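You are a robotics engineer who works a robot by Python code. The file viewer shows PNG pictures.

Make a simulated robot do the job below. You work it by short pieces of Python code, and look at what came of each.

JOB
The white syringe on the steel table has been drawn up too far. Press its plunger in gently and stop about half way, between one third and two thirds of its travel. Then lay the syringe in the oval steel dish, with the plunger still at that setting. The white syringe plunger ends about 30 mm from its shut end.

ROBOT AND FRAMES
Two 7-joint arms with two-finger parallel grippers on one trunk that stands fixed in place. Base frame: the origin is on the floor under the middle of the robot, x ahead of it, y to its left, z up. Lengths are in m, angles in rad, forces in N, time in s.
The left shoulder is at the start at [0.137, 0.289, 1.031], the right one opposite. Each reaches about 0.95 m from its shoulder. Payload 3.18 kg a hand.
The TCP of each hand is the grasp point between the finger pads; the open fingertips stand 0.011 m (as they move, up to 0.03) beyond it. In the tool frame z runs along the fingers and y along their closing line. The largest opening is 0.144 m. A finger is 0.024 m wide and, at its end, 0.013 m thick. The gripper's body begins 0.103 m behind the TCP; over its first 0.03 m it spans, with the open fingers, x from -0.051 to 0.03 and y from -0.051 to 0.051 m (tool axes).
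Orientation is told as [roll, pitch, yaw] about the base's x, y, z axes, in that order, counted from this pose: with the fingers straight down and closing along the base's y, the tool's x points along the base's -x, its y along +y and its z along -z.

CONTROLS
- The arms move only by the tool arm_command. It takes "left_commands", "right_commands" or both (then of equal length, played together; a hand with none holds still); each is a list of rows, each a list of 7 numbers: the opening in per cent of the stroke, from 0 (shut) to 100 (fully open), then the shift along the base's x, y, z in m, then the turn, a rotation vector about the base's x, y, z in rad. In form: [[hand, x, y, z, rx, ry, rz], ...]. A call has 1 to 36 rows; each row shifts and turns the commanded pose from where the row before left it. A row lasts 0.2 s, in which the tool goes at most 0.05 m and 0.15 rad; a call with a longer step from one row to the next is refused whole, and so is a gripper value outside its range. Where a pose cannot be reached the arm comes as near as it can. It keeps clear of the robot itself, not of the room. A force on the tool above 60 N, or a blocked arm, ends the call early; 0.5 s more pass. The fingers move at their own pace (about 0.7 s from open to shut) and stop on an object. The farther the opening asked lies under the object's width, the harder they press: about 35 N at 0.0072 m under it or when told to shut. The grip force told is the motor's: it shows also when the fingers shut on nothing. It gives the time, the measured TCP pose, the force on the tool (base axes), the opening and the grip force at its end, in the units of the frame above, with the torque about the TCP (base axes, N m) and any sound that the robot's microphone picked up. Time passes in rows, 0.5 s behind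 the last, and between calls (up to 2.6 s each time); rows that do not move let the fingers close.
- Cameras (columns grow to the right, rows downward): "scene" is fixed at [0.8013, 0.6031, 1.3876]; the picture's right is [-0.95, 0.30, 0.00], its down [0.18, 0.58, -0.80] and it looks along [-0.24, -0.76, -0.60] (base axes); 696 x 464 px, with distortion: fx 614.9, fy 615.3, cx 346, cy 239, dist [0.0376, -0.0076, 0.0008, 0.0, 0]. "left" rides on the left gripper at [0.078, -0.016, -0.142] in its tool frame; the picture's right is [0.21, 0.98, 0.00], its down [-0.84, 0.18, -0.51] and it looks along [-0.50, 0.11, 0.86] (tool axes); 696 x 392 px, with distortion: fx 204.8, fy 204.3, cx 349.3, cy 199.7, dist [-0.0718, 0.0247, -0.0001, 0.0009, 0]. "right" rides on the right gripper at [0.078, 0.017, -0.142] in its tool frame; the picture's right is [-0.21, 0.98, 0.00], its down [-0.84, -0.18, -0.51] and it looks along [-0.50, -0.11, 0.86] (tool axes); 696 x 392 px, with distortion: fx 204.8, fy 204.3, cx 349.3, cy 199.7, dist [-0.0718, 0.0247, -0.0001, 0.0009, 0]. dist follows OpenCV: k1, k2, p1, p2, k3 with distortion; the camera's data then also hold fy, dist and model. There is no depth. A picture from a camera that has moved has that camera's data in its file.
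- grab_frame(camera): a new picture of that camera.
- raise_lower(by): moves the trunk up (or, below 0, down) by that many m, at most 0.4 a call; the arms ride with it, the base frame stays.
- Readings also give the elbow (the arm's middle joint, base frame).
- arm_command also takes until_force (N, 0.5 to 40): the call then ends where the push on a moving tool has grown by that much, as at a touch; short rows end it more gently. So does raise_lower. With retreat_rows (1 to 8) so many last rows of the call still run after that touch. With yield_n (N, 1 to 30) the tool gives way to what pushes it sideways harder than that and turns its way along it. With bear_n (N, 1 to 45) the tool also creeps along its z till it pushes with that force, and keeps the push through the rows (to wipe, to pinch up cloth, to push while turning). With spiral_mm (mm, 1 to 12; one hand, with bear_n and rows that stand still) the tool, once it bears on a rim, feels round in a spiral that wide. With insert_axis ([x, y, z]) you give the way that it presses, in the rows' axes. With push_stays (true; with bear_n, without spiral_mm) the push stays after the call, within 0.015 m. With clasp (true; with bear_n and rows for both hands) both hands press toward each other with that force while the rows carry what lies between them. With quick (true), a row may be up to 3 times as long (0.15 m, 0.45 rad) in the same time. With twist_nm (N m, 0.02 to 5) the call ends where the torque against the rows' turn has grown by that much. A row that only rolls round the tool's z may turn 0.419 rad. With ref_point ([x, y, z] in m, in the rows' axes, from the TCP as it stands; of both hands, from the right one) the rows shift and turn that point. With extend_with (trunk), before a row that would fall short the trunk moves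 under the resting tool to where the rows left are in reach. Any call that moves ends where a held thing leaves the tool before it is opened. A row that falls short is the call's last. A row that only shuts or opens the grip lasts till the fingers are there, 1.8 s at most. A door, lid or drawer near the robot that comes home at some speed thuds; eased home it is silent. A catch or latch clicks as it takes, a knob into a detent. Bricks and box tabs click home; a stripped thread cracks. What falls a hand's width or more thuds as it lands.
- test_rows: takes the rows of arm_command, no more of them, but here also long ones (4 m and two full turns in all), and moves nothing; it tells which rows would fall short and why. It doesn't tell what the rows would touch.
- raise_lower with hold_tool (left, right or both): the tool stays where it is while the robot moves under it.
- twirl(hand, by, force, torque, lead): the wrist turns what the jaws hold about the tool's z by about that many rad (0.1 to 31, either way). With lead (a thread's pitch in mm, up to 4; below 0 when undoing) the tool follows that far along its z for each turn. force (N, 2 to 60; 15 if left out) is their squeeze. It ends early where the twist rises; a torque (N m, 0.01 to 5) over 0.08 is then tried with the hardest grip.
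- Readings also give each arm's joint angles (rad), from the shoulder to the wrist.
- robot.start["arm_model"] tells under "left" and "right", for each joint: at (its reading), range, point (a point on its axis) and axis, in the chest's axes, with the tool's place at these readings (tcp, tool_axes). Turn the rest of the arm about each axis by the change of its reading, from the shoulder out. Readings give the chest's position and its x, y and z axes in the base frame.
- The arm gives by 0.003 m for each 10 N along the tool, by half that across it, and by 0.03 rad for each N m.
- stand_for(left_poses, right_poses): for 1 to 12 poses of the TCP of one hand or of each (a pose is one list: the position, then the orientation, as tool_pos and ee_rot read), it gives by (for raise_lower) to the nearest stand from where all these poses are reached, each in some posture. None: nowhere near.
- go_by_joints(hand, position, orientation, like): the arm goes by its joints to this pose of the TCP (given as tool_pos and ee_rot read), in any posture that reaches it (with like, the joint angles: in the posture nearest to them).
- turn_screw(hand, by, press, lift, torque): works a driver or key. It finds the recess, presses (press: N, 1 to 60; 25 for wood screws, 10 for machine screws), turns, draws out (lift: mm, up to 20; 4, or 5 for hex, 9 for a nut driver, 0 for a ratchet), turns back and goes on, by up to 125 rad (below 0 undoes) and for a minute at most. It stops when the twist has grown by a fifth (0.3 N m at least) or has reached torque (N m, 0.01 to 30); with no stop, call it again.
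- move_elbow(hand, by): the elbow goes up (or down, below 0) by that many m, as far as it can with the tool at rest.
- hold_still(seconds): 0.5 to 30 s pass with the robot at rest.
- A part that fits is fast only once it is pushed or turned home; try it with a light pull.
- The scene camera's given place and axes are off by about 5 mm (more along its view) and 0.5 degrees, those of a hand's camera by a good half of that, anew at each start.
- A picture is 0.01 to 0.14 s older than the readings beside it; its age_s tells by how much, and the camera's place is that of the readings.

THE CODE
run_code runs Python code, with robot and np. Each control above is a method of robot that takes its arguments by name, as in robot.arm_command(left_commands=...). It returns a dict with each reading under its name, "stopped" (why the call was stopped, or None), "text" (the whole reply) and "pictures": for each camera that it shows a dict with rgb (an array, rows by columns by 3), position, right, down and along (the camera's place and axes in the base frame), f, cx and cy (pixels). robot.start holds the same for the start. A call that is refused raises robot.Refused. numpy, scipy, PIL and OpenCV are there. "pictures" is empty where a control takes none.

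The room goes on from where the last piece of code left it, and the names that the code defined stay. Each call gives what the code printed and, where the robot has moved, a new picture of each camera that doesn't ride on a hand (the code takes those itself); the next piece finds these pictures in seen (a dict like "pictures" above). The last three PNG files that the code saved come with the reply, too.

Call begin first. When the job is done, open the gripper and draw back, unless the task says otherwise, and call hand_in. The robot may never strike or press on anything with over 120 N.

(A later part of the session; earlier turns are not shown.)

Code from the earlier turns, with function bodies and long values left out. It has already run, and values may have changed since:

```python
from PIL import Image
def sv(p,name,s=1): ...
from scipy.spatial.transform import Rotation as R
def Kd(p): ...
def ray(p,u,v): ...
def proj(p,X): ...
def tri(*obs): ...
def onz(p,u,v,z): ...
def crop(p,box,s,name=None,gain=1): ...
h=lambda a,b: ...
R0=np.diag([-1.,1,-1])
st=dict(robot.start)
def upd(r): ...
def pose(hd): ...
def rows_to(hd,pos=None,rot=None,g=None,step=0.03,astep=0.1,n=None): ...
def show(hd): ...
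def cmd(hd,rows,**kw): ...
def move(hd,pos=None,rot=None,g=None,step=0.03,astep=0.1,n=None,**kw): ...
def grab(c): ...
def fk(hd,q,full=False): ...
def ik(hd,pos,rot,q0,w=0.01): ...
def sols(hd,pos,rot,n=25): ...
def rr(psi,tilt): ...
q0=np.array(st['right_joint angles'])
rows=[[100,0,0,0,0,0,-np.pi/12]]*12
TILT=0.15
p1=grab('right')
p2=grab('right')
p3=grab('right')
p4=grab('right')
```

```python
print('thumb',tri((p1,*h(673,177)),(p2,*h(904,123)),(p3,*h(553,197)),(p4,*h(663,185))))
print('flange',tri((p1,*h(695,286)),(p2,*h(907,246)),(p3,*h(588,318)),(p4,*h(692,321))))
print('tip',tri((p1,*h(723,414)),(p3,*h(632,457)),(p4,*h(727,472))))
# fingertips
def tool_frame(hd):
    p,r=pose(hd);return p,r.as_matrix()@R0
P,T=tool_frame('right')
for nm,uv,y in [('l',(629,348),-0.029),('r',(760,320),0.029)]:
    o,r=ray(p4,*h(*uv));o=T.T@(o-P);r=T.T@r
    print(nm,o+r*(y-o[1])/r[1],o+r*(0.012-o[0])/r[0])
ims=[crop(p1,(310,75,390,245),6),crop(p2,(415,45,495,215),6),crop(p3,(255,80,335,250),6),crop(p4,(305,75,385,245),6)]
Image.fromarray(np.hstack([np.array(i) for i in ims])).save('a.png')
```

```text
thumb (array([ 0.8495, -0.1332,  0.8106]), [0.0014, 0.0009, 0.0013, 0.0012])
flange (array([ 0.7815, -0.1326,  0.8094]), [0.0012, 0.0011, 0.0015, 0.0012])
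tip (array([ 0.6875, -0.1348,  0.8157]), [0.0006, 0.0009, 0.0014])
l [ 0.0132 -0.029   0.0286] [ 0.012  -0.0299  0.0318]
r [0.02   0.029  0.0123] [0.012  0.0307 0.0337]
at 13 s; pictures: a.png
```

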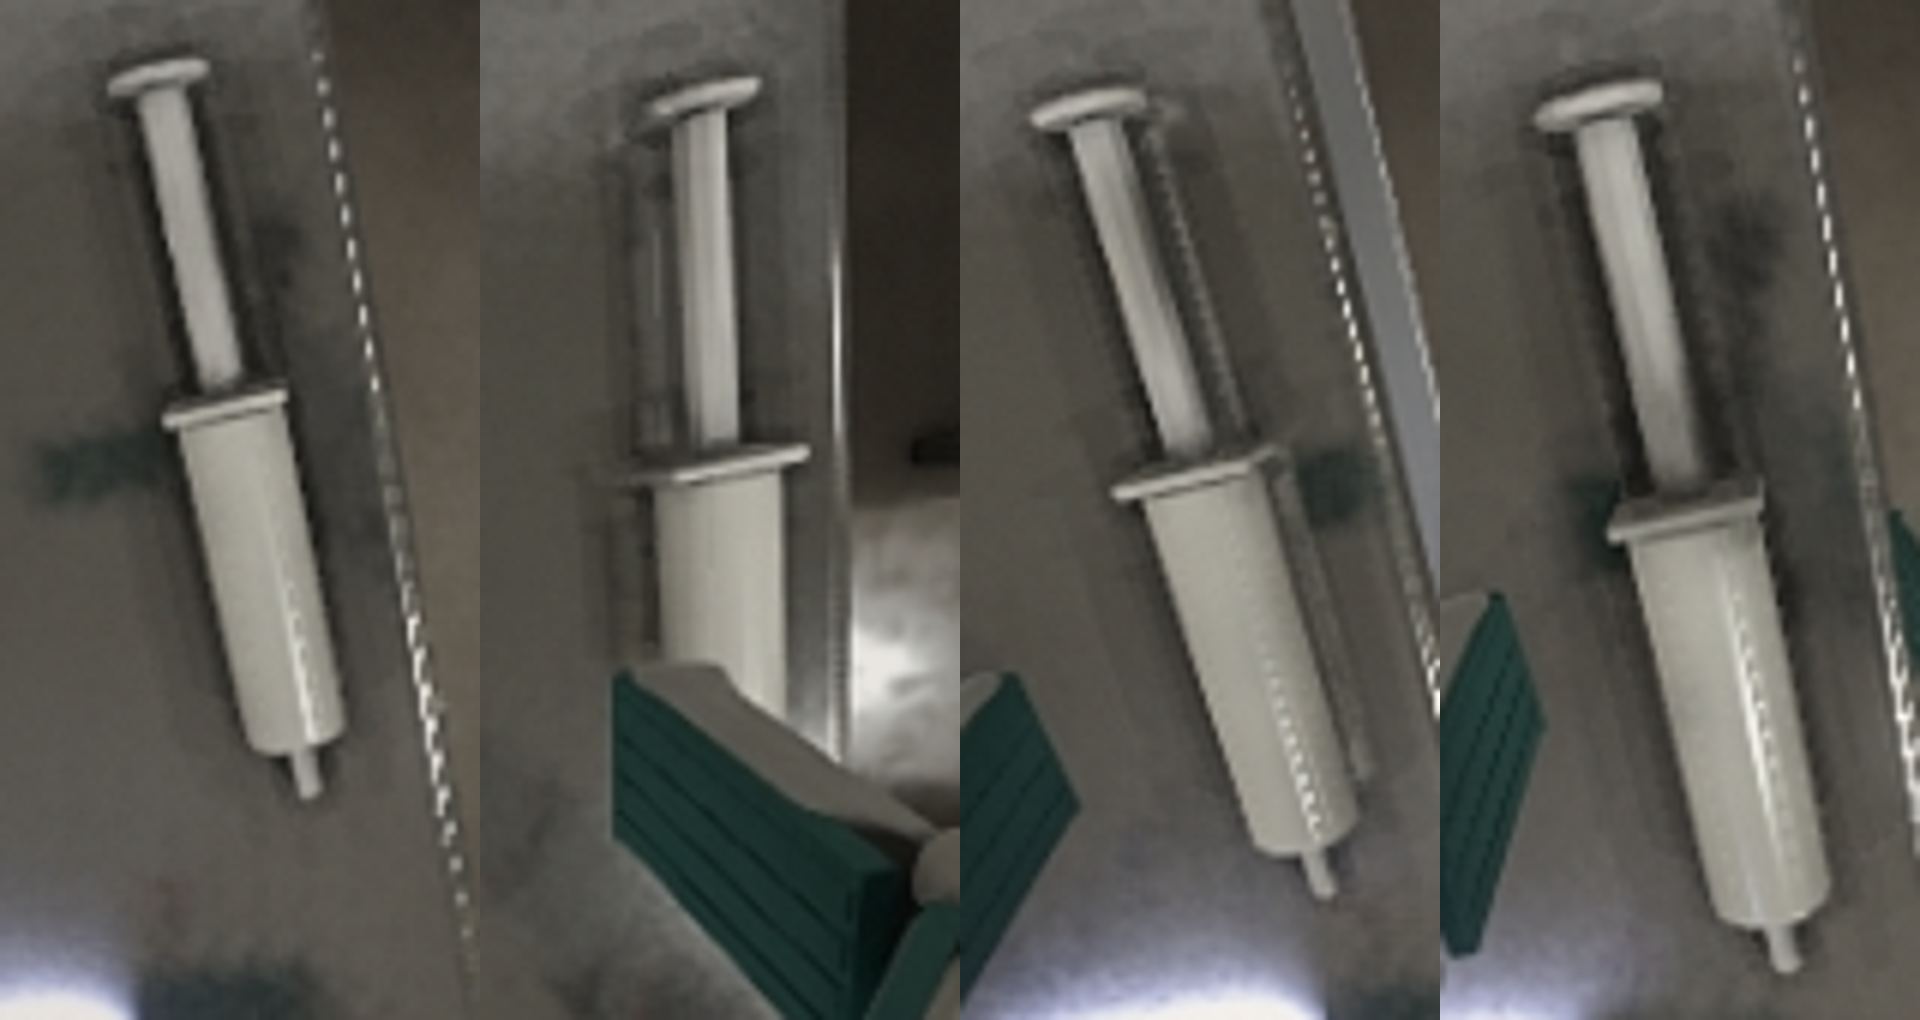

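```python
move('right',[0.757,-0.133,0.86],rr(0.01,TILT),g=33,n=4)
move('right',[0.757,-0.133,0.842],rr(0.01,TILT),n=4)
p5=grab('right');sv(p5,'a.png',2);crop(p5,(290,60,420,270),5,'b.png')
```

```text
right pos [0.7567, -0.1346, 0.8609] rot [-0.004, 0.15, -3.131] F [-0.2, 0.6, 0.3] M [0.03, 0.04, -0.04] gap 0.0477 gf 0.1 q [2.08, 0.335, -1.471, 1.237, -2.306, 1.97, 0.241] elb [0.4883, -0.377, 1.0601] stopped None
right pos [0.7563, -0.1321, 0.842] rot [-0.001, 0.156, -3.132] F [0.7, 0.1, 0.3] M [0.0, -0.02, -0.01] gap 0.0477 gf 0.0 q [2.049, 0.337, -1.473, 1.255, -2.32, 1.941, 0.271] elb [0.4905, -0.3784, 1.0505] stopped None
at 16 s; pictures: scene, a.png, b.png
```

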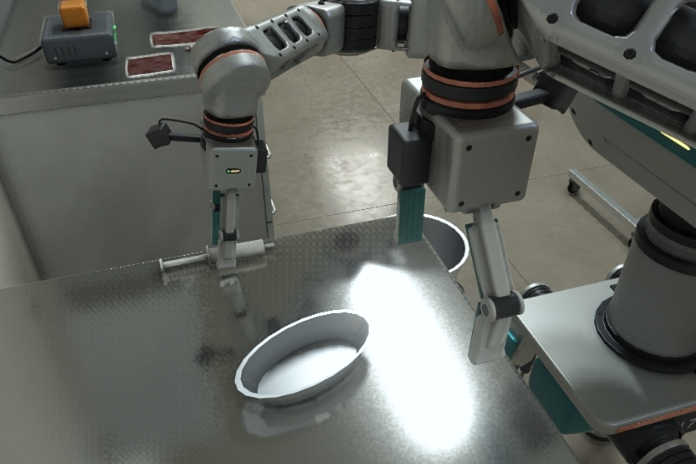

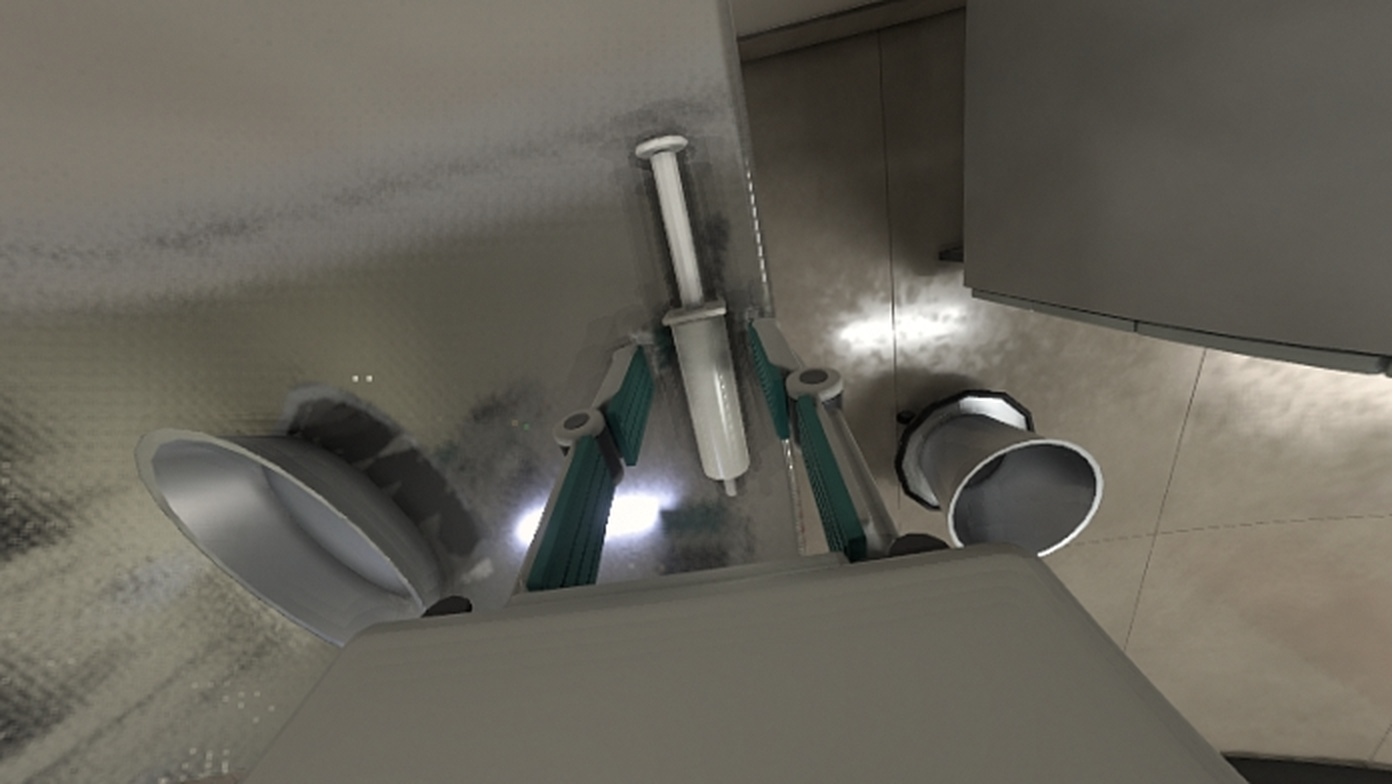

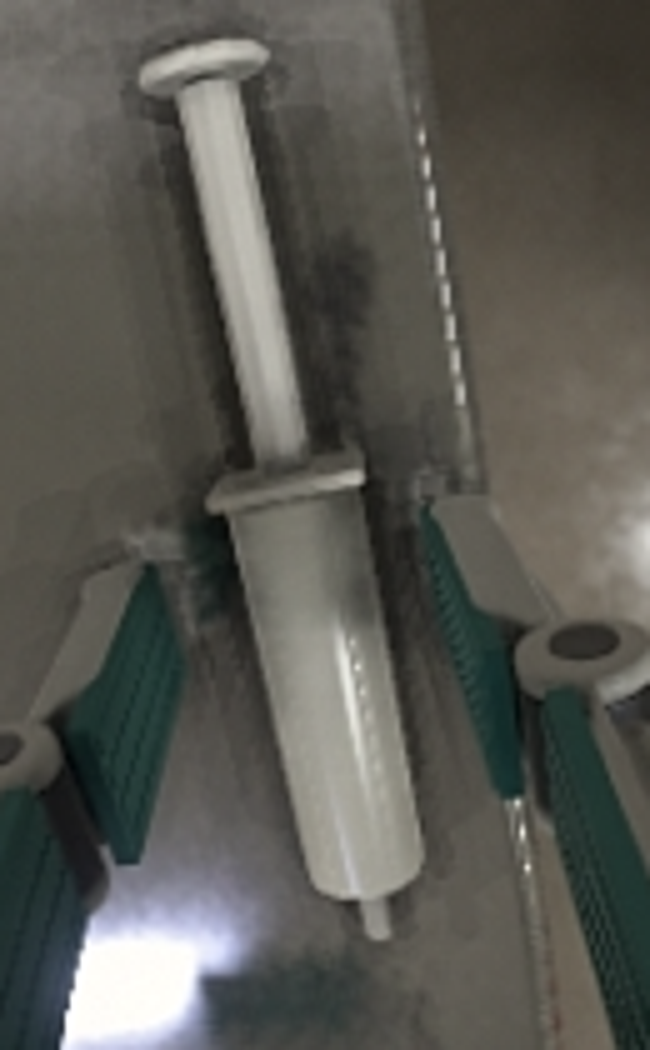

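```python
print('thumb',tri((p1,*h(673,177)),(p2,*h(904,123)),(p3,*h(553,197)),(p4,*h(663,185)),(p5,*h(661,147))))
r=cmd('right',[[33,0,-0.0001,-0.001,0,0,0]]*20,until_force=2.5)
print(r['text'])
```

```text
thumb (array([ 0.8495, -0.1329,  0.811 ]), [0.0017, 0.0008, 0.0009, 0.0014, 0.0013])
right pos [0.7556, -0.1328, 0.8305] rot [-0.001, 0.156, -3.132] F [-0.5, 0.8, 1.0] M [0.0, 0.02, -0.01] gap 0.0477 gf 0.1 q [2.032, 0.342, -1.475, 1.262, -2.325, 1.925, 0.281] elb [0.491, -0.3803, 1.0443] stopped stopped in row 14 (right hand): the force on the tool changed by as much as was asked; the commanded pose now lies on the row's line, as far along as the tool got
clock: 18.9
left_tool_pos: [0.6008, 0.2441, 1.0317]
left_ee_rot: [0.0, -0.001, 0.001]
left_force: [0.4, 0.2, 0.2]
left_moment: [0.02, 0.01, -0.03]
left_finger_gap: 0.1437
left_finger_force: 0.0
left_joint angles: [2.587, 0.681, -1.693, 1.614, 2.845, -2.253, 1.768]
left_elbow: [0.3909, 0.4967, 1.1946]
right_tool_pos: [0.7556, -0.1328, 0.8305]
right_ee_rot: [-0.001, 0.156, -3.132]
right_force: [-0.5, 0.8, 1.0]
right_moment: [0.0, 0.02, -0.01]
right_finger_gap: 0.0477
right_finger_force: 0.1
right_joint angles: [2.032, 0.342, -1.475, 1.262, -2.325, 1.925, 0.281]
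right_elbow: [0.491, -0.3803, 1.0443]
right joints allow a turn about the tool's z of: [2.967, -3.316]
trunk travel left (down, up): [-0.119, 0.251]
chest position: [0.1182, -0.0001, 1.04]
chest axes: [[0.9069, 0.0, -0.4214], [0.0, 1.0, 0.0], [0.4214, 0.0, 0.9069]]
stopped in row 14 (right hand): the force on the tool changed by as much as was asked; the commanded pose now lies on the row's line, as far along as the tool got
at 19 s; pictures: scene
```

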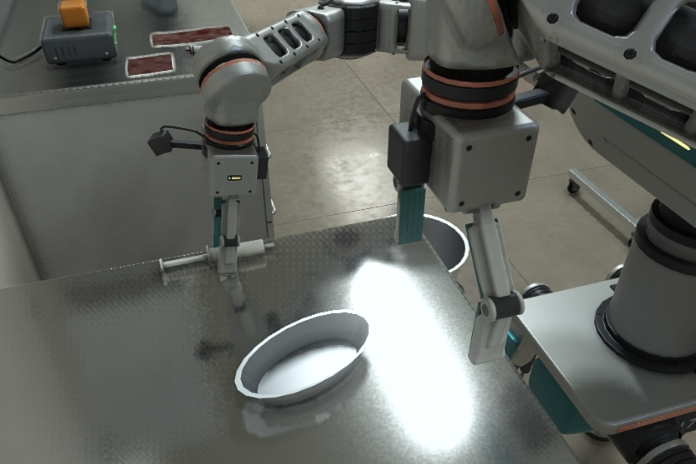

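```python
cmd('right',[[33,0.0005,0,0.0015,0,0,0]]*2)
cmd('right',[[g,0,0,0,0,0,0] for g in (28,24,21,18)])
cmd('right',[[g,0,0,0,0,0,0] for g in (15,12,12,12)])
p6=grab('right');sv(p6,'a.png',2);crop(p6,(290,50,420,270),5,'b.png')
```

```text
right pos [0.7577, -0.1328, 0.8344] rot [-0.003, 0.156, -3.132] F [-0.5, 0.0, 0.1] M [0.0, -0.01, 0.0] gap 0.0477 gf 0.1 q [2.037, 0.34, -1.475, 1.257, -2.321, 1.927, 0.276] elb [0.489, -0.3813, 1.0443] stopped None
right pos [0.7577, -0.1328, 0.8347] rot [-0.003, 0.156, -3.132] F [-0.3, 0.1, -0.1] M [-0.02, -0.05, 0.03] gap 0.0259 gf 0.3 q [2.039, 0.34, -1.475, 1.257, -2.321, 1.927, 0.276] elb [0.4903, -0.3826, 1.0424] stopped None
right pos [0.7577, -0.1329, 0.8346] rot [-0.003, 0.156, -3.132] F [0.4, 0.3, 0.1] M [0.05, 0.04, -0.01] gap 0.0242 gf 20.5 q [2.039, 0.34, -1.475, 1.257, -2.321, 1.929, 0.274] elb [0.4903, -0.3826, 1.0424] stopped None
at 22 s; pictures: scene, a.png, b.png
```

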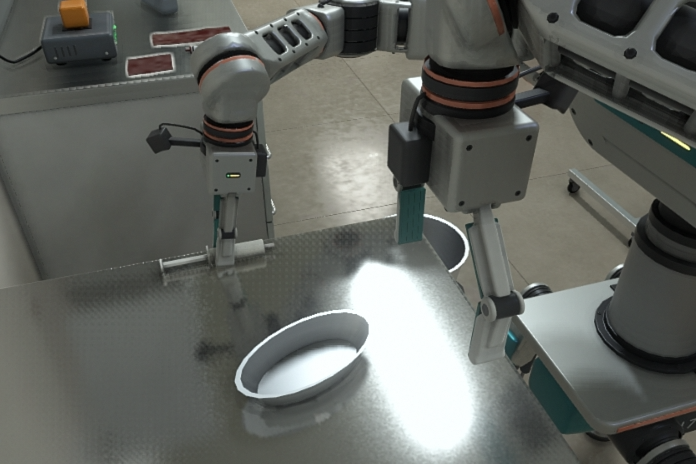

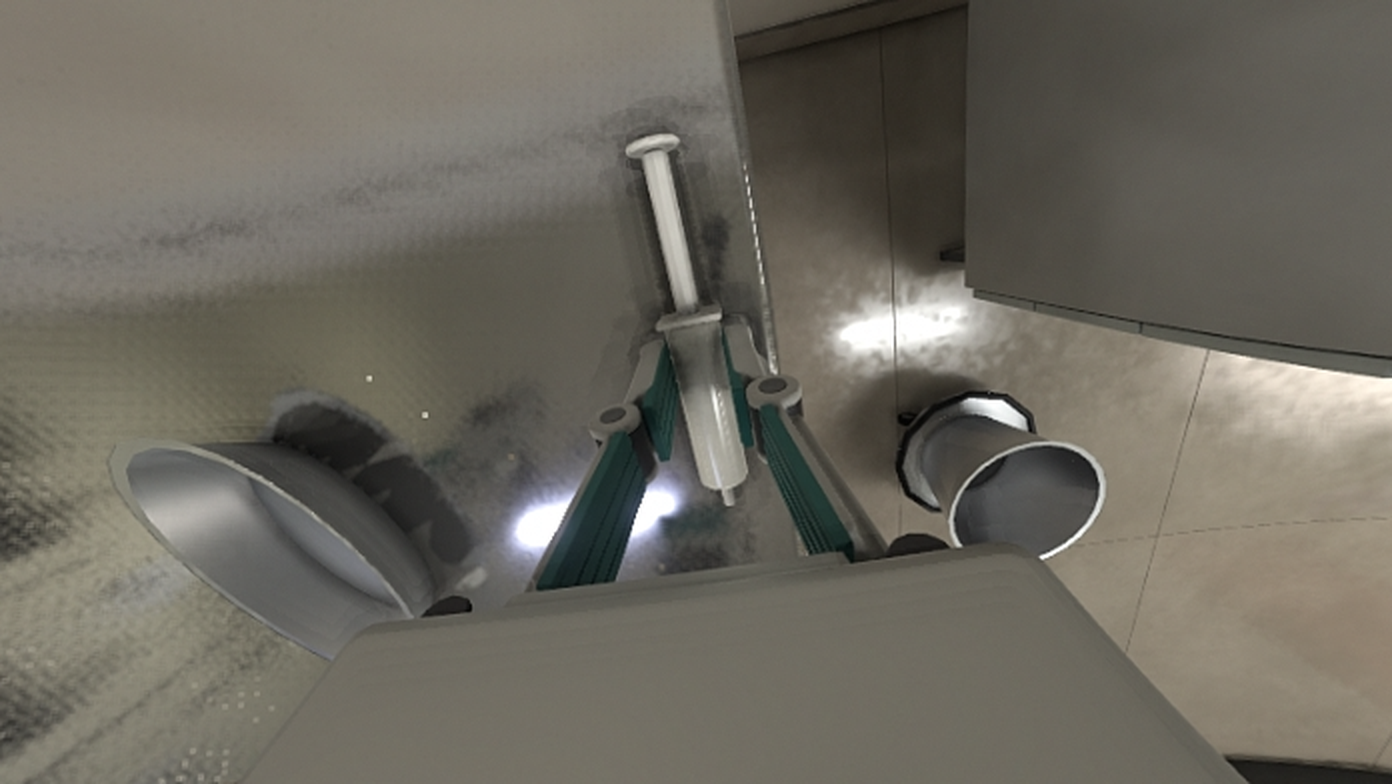

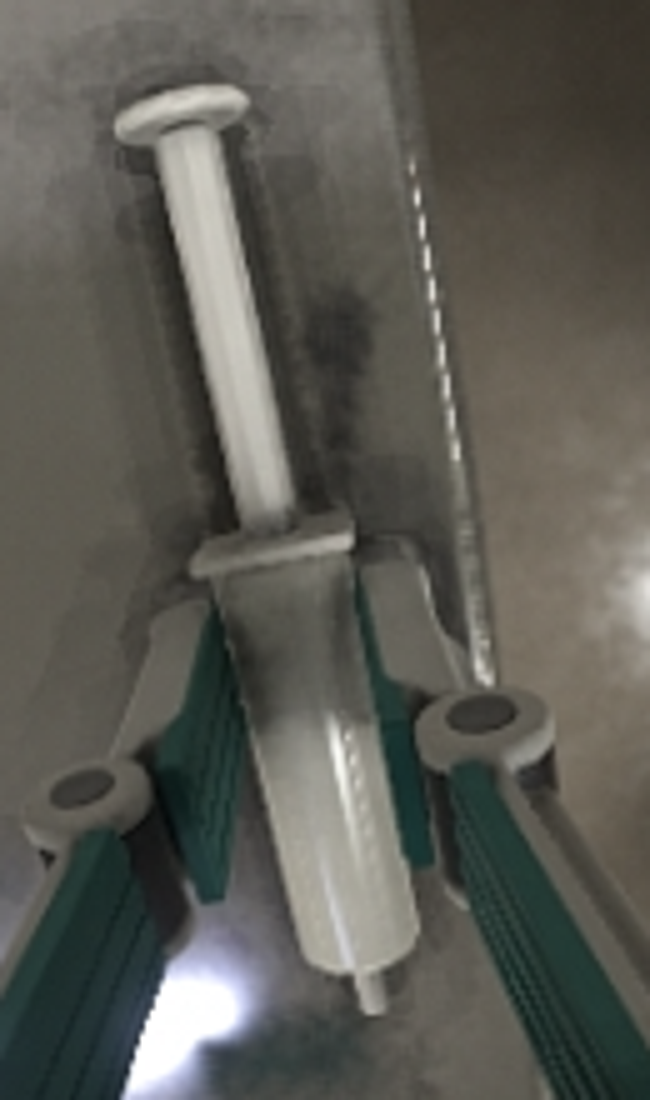

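```python
cmd('right',[[9,0,0,0,0,0,0]]*2)
Pg,Tg=tool_frame('right')
cmd('right',[[9,0,0,0.004,0,0,0]]*3+[[9,0,0.002,0.012,0,0,0]]*6)
p7=grab('right');crop(p7,(290,50,420,270),5,'b.png')
qL=np.array(st['left_joint angles'])
for spin in (0,0.78,1.57,-0.78):
    rot=R.from_euler('y',spin)*R.from_euler('x',-np.pi/2)
    print(spin,(rot.as_matrix()@R0)[:,0])
    q,e=ik('left',np.array([0.56,0.06,0.98]),rot,qL,0.003);print(q.round(2),e,fk('left',q,True)[2][3])
    print(robot.test_rows(left_commands=rows_to('left',[0.56,0.14,0.98],rot,n=1)+[[0,0,-0.13,0,0,0,0]])['text'])
```

```text
right pos [0.7577, -0.1329, 0.8346] rot [-0.003, 0.156, -3.133] F [0.4, 0.3, 0.4] M [0.0, 0.01, 0.02] gap 0.0242 gf 33.9 q [2.039, 0.34, -1.475, 1.255, -2.321, 1.929, 0.274] elb [0.4903, -0.3826, 1.0424] stopped None
right pos [0.758, -0.1221, 0.9184] rot [-0.003, 0.156, -3.133] F [-0.2, 0.3, -0.3] M [0.0, -0.01, -0.01] gap 0.0242 gf 34.0 q [2.189, 0.284, -1.489, 1.162, -2.262, 2.04, 0.187] elb [0.4881, -0.3602, 1.1001] stopped None
0 [-1.  0.  0.]
[ 1.38  0.91 -0.94  2.01  2.71 -0.77  0.62] 4.841360230540961e-05 [0.345  0.5598 0.9046]
every row is in reach
0.78 [-0.7109 -0.      0.7033]
[ 1.47  0.94 -1.05  2.01  2.81 -0.73  1.3 ] 4.056490095149397e-05 [0.347  0.5667 0.9241]
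left hand would fall short: row 1 (row 1: joint 5 at its end (1 is at the shoulder); short by 0.115 m and 1.571 rad; another posture of the arm reaches the last pose; with extend_with the robot looks for a place from which the rows are in reach)
1.57 [-0.0008  0.      1.    ]
[ 1.47  0.94 -1.05  2.01  2.81 -0.73  2.09] 3.299708444556133e-05 [0.347  0.5667 0.9242]
left hand would fall short: row 1, 2 (row 1: joint 5 at its end (1 is at the shoulder); short by 0.122 m and 2.042 rad; another posture of the arm reaches the last pose; with extend_with the robot looks for a place from which the rows are in reach)
-0.78 [-0.7109  0.     -0.7033]
[ 0.95  0.33 -0.17  2.01  2.25 -1.52  0.56] 4.208794298935943e-05 [0.3341 0.4003 0.7458]
every row is in reach
at 25 s; pictures: scene, b.png
```

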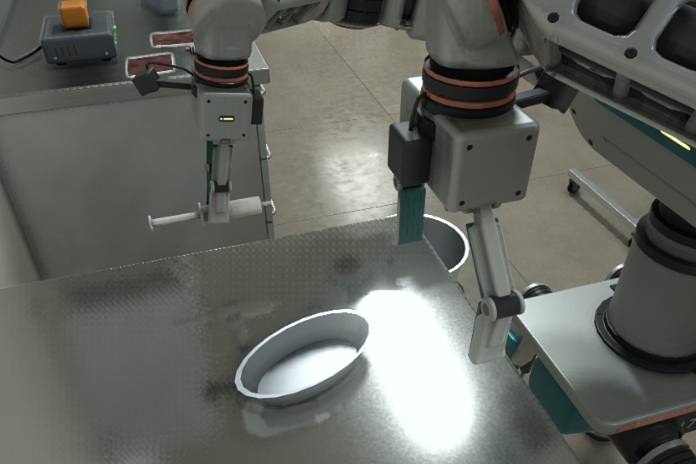

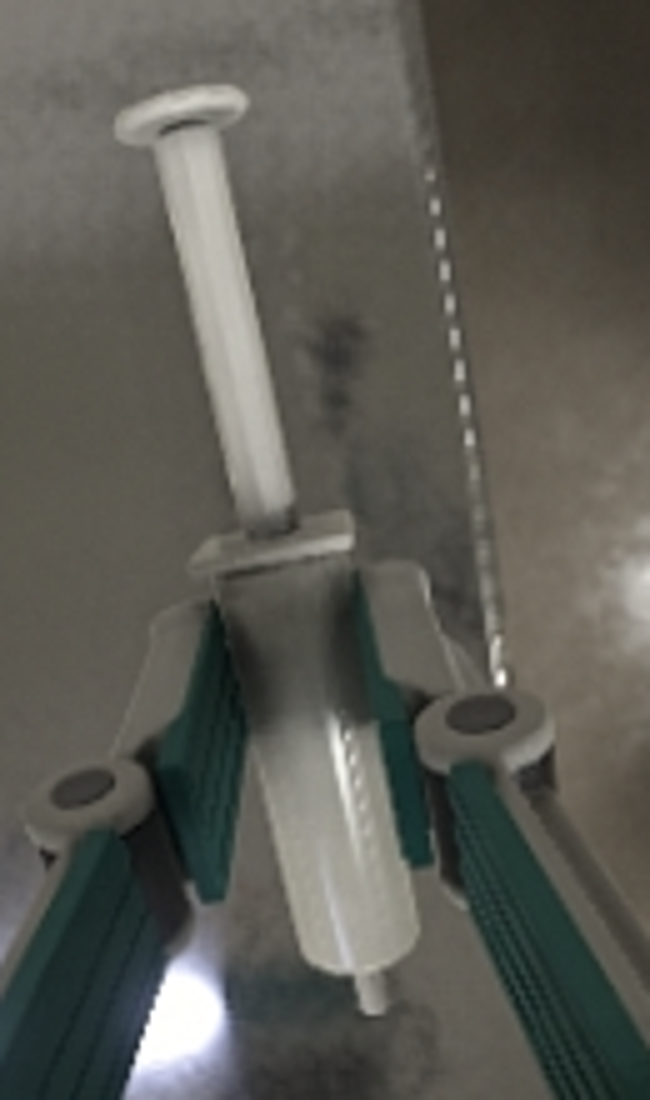

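```python
E=0.4
a=np.array([0,np.cos(E),np.sin(E)])
rotL=R.from_euler('x',-(np.pi/2-E))
rotR=rr(np.pi/2,TILT+E)
rowsL=rows_to('left',[0.58,0.18,1.055],rotL,g=0,astep=0.08)
print(len(rowsL),robot.test_rows(left_commands=rowsL+[[0,*(-a*0.15),0,0,0]])['text'])
rowsR=rows_to('right',[0.58,-0.05,0.98],rotR,astep=0.08)
print(len(rowsR),robot.test_rows(right_commands=rowsR)['text'])
q,e=ik('left',np.array([0.58,0.07,1.008]),rotL,qL,0.003);print(q.round(2),e,fk('left',q,True)[2][3])
q,e=ik('right',np.array([0.58,-0.05,0.98]),rotR,np.array(st['right_joint angles']),0.003);print(q.round(2),e,fk('right',q,True)[2][3])
```

```text
15 every row is in reach
20 every row is in reach
[ 1.94  0.92 -1.28  1.93  2.6  -0.99  1.07] 3.305660613017521e-05 [0.3799 0.5604 1.0243]
[ 2.01  0.57 -1.12  1.8  -1.85  1.79 -0.84] 1.6214428234860093e-05 [ 0.4583 -0.4601  1.048 ]
at 25 s; pictures: scene
```

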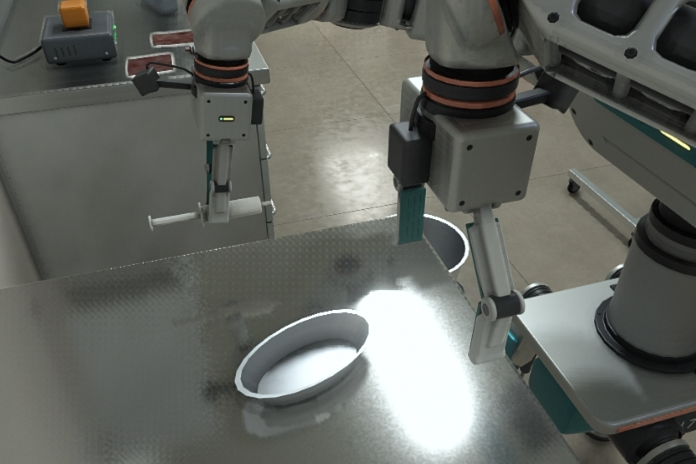

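```python
cmd('left',rowsL)
cmd('right',rowsR)
pl=grab('left');pr=grab('right');sv(pl,'a.png',2);sv(pr,'b.png',2)
```

```text
left pos [0.5806, 0.1813, 1.055] rot [-1.168, 0.002, 0.002] F [0.7, 0.4, -0.2] M [0.01, 0.0, 0.01] gap 0.0 gf 27.9 q [1.944, 1.098, -1.143, 1.833, 2.866, -1.316, 1.066] elb [0.3289, 0.5991, 1.0309] stopped None
right pos [0.5796, -0.0499, 0.981] rot [0.001, 0.546, -1.574] F [-0.4, -0.1, 0.2] M [-0.04, -0.03, 0.0] gap 0.0242 gf 33.8 q [2.049, 0.574, -1.162, 1.801, -1.813, 1.752, -0.82] elb [0.4566, -0.4633, 1.0545] stopped None
at 33 s; pictures: scene, a.png, b.png
```

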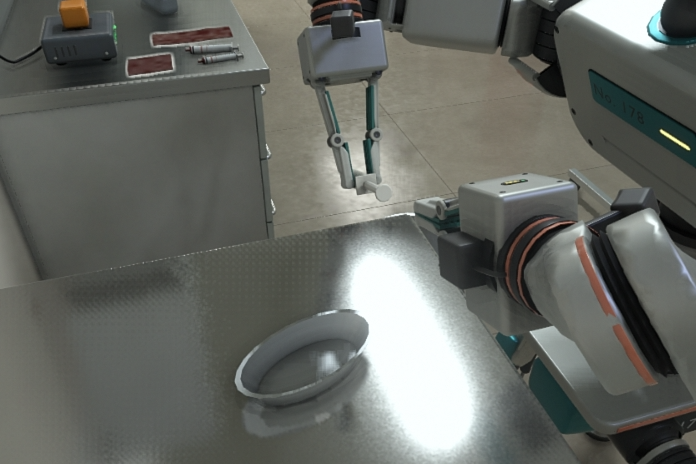

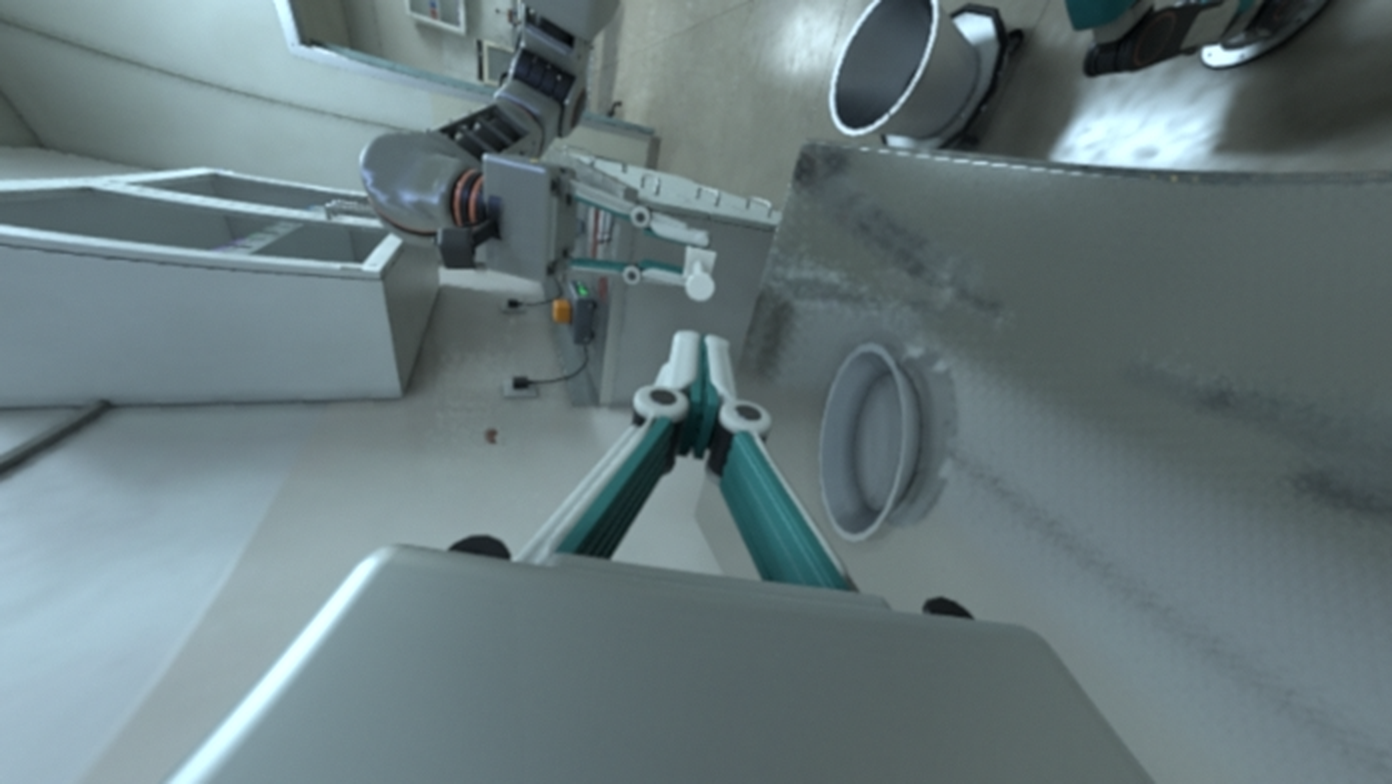

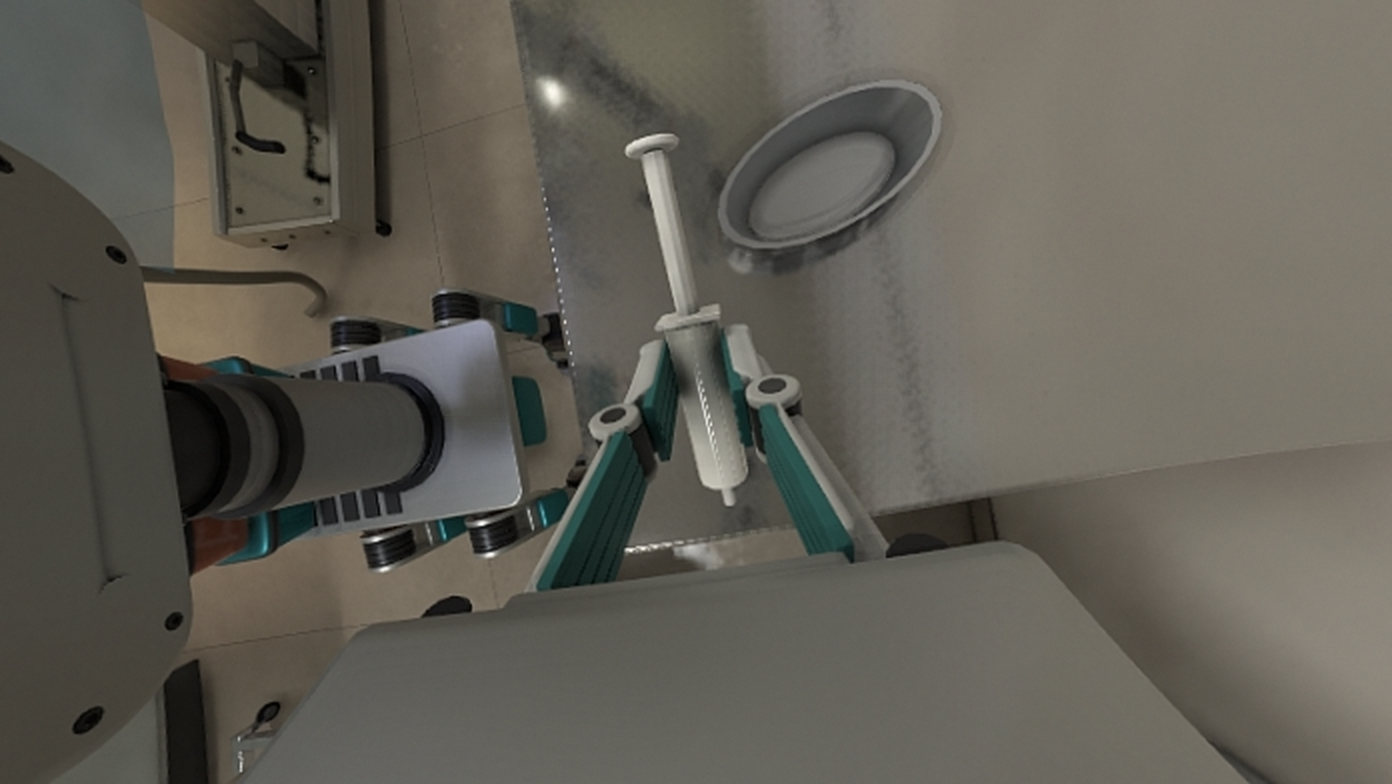

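```python
ps=seen['scene']
th_t=Tg.T@(np.array([0.8495,-0.132,0.8135])-Pg); ax_t=Tg.T@np.array([1,0.01,0]);ax_t/=np.linalg.norm(ax_t)
Pr,Tr=tool_frame('right')
print('pred',Pr+Tr@th_t,Tr@ax_t,a)
print(tri((pl,*h(700,286)),(pr,*h(652,146))),tri((pl,*h(700,286)),(pr,*h(652,146)),(ps,383.5,193)))
th=Pr+Tr@th_t
move('left',th+a*(0.002+0.03+0.012),rotL,step=0.012)
pl=grab('left');pr=grab('right');crop(pl,(280,90,420,230),6,'a.png');crop(pr,(260,0,420,200),5,'b.png');crop(grab('scene'),(320,130,460,240),7,'c.png')
```

```text
pred [0.5799 0.043  0.9964] [0.0022 0.9249 0.3802] [0.     0.9211 0.3894]
(array([0.5792, 0.0431, 0.995 ]), [0.0018, 0.0018]) (array([0.5791, 0.0419, 0.9967]), [0.0026, 0.0021, 0.0021])
left pos [0.5803, 0.081, 1.0124] rot [-1.176, -0.002, -0.003] F [-0.1, 0.3, -0.4] M [-0.05, -0.02, -0.03] gap 0.0 gf 27.2 q [1.88, 0.934, -1.189, 1.93, 2.595, -1.042, 1.098] elb [0.3727, 0.5624, 1.0142] stopped None
at 35 s; pictures: scene, a.png, b.png, c.png
```

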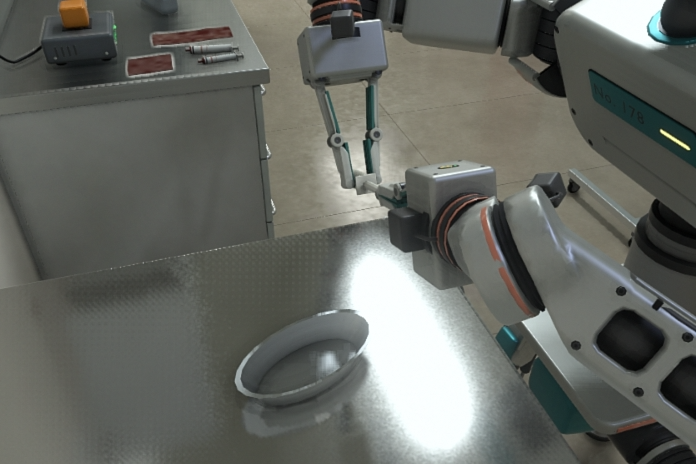

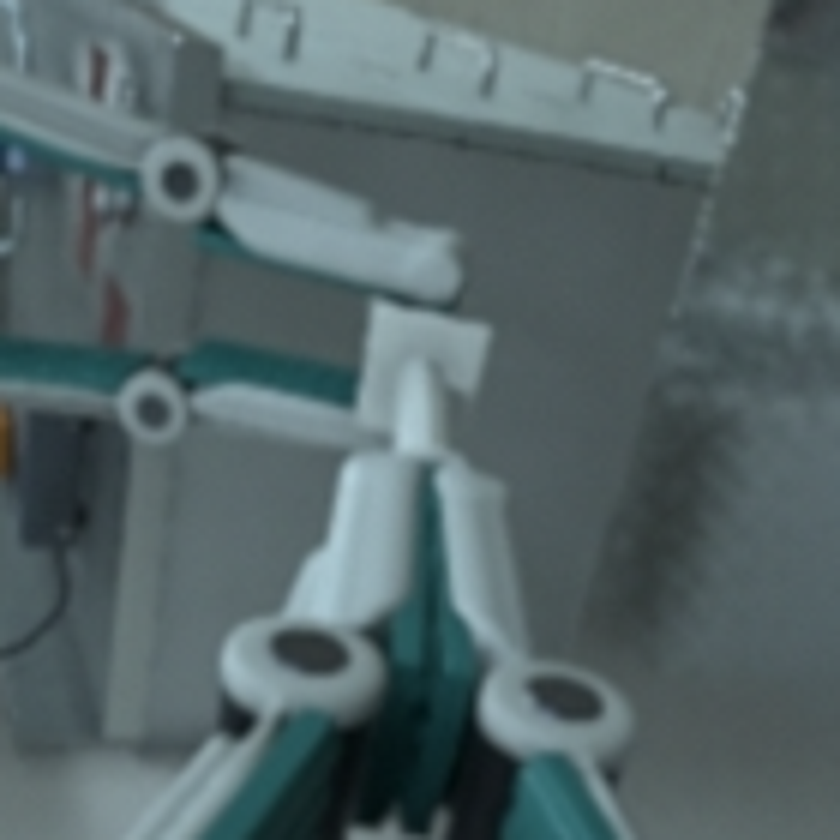

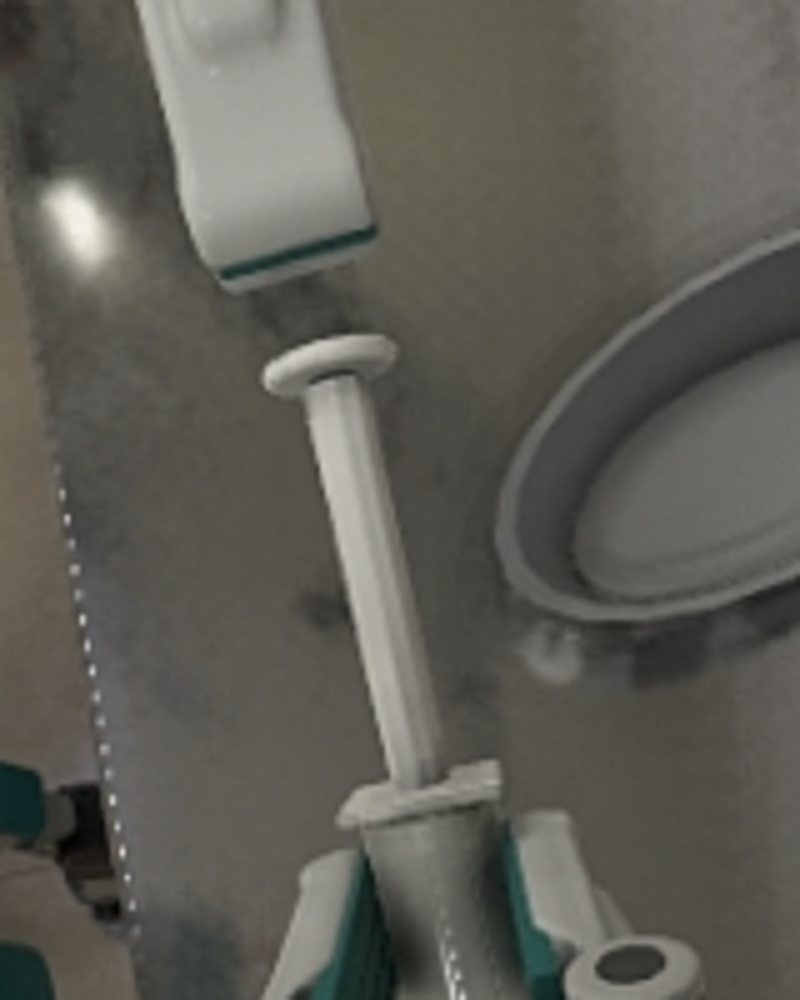

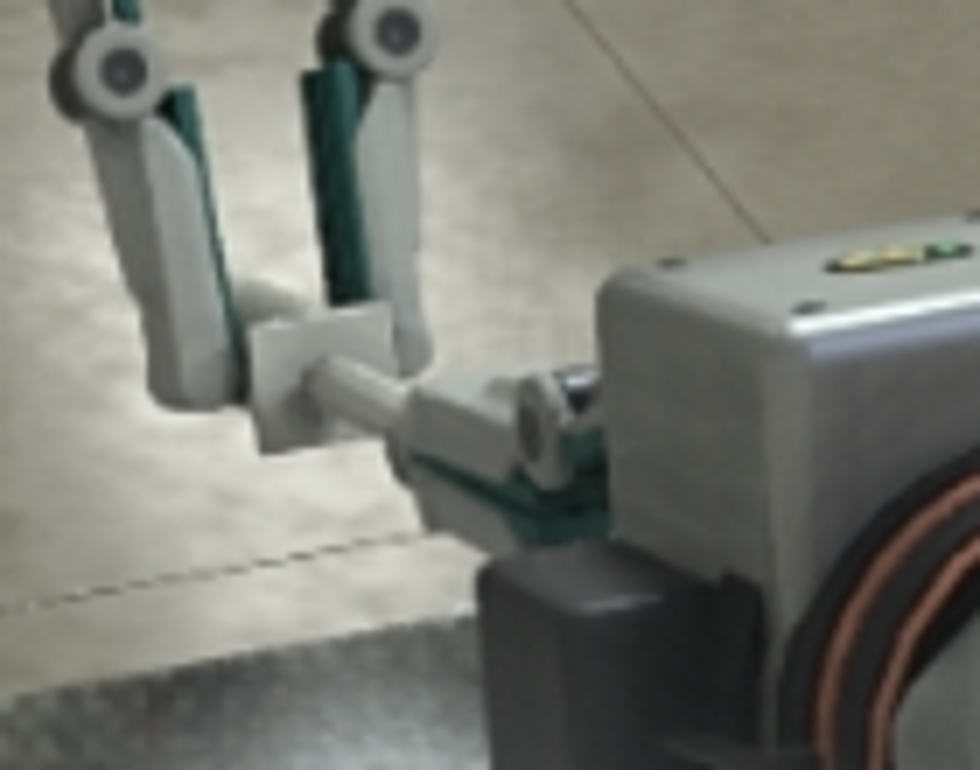

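```python
def along_axis(p,u,v):
    Pr,Tr=tool_frame('right');o0=Pr+Tr@th_t;d=Tr@ax_t
    o,r=ray(p,u,v);s=np.linalg.lstsq(np.c_[d,-r],o-o0,rcond=None)[0];return s[0]
def marks(p,name,box=(280,20,400,260),s=5):
    from PIL import ImageDraw
    im=crop(p,box,s);d=ImageDraw.Draw(im);Pr,Tr=tool_frame('right')
    for k in range(0,-80,-10):
        c=Pr+Tr@(th_t+ax_t*k/1000)
        for sg in(-1,1):
            uv=(proj(p,[c+Tr[:,1]*0.014*sg,c+Tr[:,1]*0.02*sg])+0.5-box[:2])*s
            d.line([tuple(x) for x in uv],fill=(255,0,0))
        d.text(tuple(uv[1]),str(-k),fill=(255,255,0))
    if name: im.save(name)
    return im
i0=marks(pr,None)
PL0=pose('left')[0].copy()
for k in range(3):
    cmd('left',[[0,*map(float,-a*0.001),0,0,0]]*6,until_force=14);show('right');print('adv',(PL0-pose('left')[0])@a)
    if st['stopped']:break
pr=grab('right');i1=marks(pr,None)
Image.fromarray(np.hstack([np.array(i0),np.array(i1)])).save('a.png')
```

```text
left pos [0.5784, 0.0762, 1.0095] rot [-1.176, -0.004, -0.003] F [0.8, 0.3, -0.5] M [0.02, -0.03, -0.01] gap 0.0 gf 27.2 q [1.878, 0.925, -1.192, 1.936, 2.578, -1.028, 1.103] elb [0.3773, 0.5611, 1.0102] stopped None
right pos [0.5797, -0.05, 0.9809] rot [0.001, 0.546, -1.576] F [-0.1, 0.5, -1.0] M [0.0, -0.02, 0.0] gap 0.0242 gf 33.9 q [2.049, 0.574, -1.162, 1.801, -1.813, 1.752, -0.82] elb [0.4566, -0.4633, 1.0545] stopped None
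adv 0.005550405963908897
left pos [0.5793, 0.07, 1.0079] rot [-1.176, -0.002, -0.003] F [-0.3, 0.5, 0.2] M [-0.02, -0.02, 0.01] gap 0.0 gf 27.5 q [1.876, 0.913, -1.197, 1.936, 2.56, -1.014, 1.108] elb [0.3825, 0.559, 1.0088] stopped None
right pos [0.5797, -0.05, 0.9808] rot [-0.001, 0.546, -1.576] F [-0.2, 0.4, -0.6] M [0.0, 0.01, -0.01] gap 0.0242 gf 33.9 q [2.049, 0.574, -1.162, 1.801, -1.813, 1.752, -0.82] elb [0.4566, -0.4633, 1.0545] stopped None
adv 0.01188405347442064
left pos [0.579, 0.0658, 1.0054] rot [-1.176, -0.004, -0.003] F [-0.4, 1.1, 0.9] M [0.03, 0.03, 0.0] gap 0.0 gf 28.3 q [1.874, 0.906, -1.201, 1.939, 2.55, -1.007, 1.11] elb [0.3835, 0.5569, 1.0107] stopped None
right pos [0.5806, -0.0492, 0.9806] rot [-0.001, 0.546, -1.576] F [1.0, -1.6, -0.4] M [-0.03, -0.01, -0.06] gap 0.0242 gf 33.7 q [2.049, 0.576, -1.162, 1.801, -1.813, 1.752, -0.82] elb [0.4598, -0.463, 1.0547] stopped None
adv 0.016726055505004372
at 40 s; pictures: scene, a.png
```

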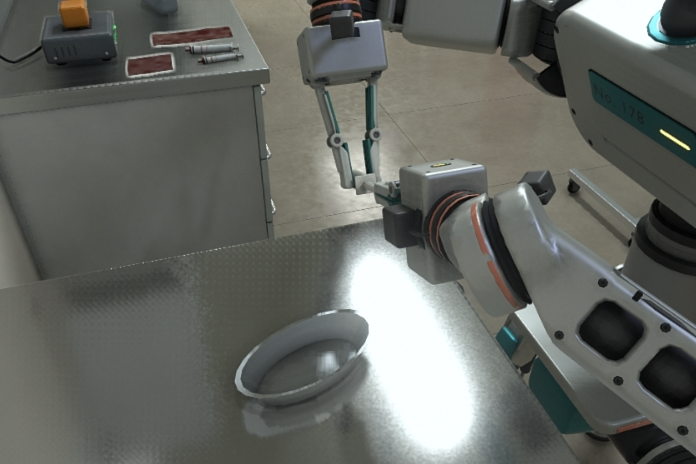

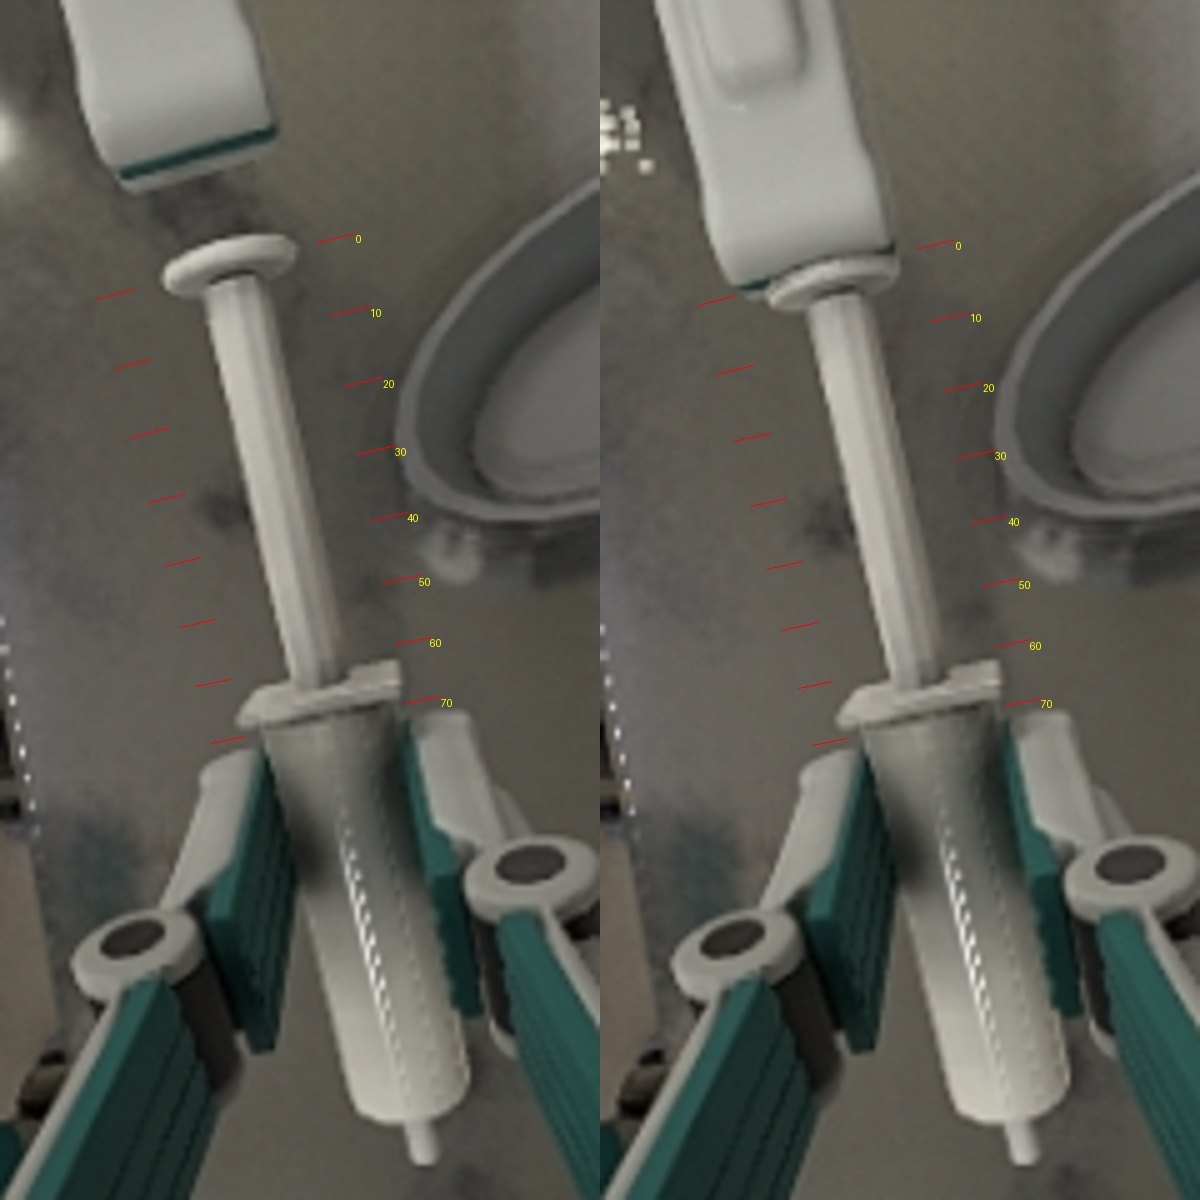

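```python
cmd('left',[[0,*map(float,-a*0.001),0,0,0]]*20,until_force=12);show('right');print('adv',(PL0-pose('left')[0])@a)
pr=grab('right');i1=marks(pr,None)
Image.fromarray(np.hstack([np.array(i0),np.array(i1)])).save('a.png')
```

```text
left pos [0.5797, 0.047, 0.9973] rot [-1.176, -0.004, -0.003] F [-0.5, 1.1, 0.3] M [0.02, 0.01, 0.01] gap 0.0 gf 27.8 q [1.868, 0.866, -1.218, 1.941, 2.494, -0.963, 1.124] elb [0.3953, 0.546, 1.0048] stopped None
right pos [0.5803, -0.0492, 0.9803] rot [0.0, 0.545, -1.576] F [0.8, -1.0, -0.8] M [-0.05, -0.04, -0.01] gap 0.0242 gf 34.0 q [2.049, 0.576, -1.164, 1.801, -1.813, 1.754, -0.82] elb [0.4598, -0.463, 1.0547] stopped None
adv 0.03719629076495872
at 44 s; pictures: scene, a.png
```

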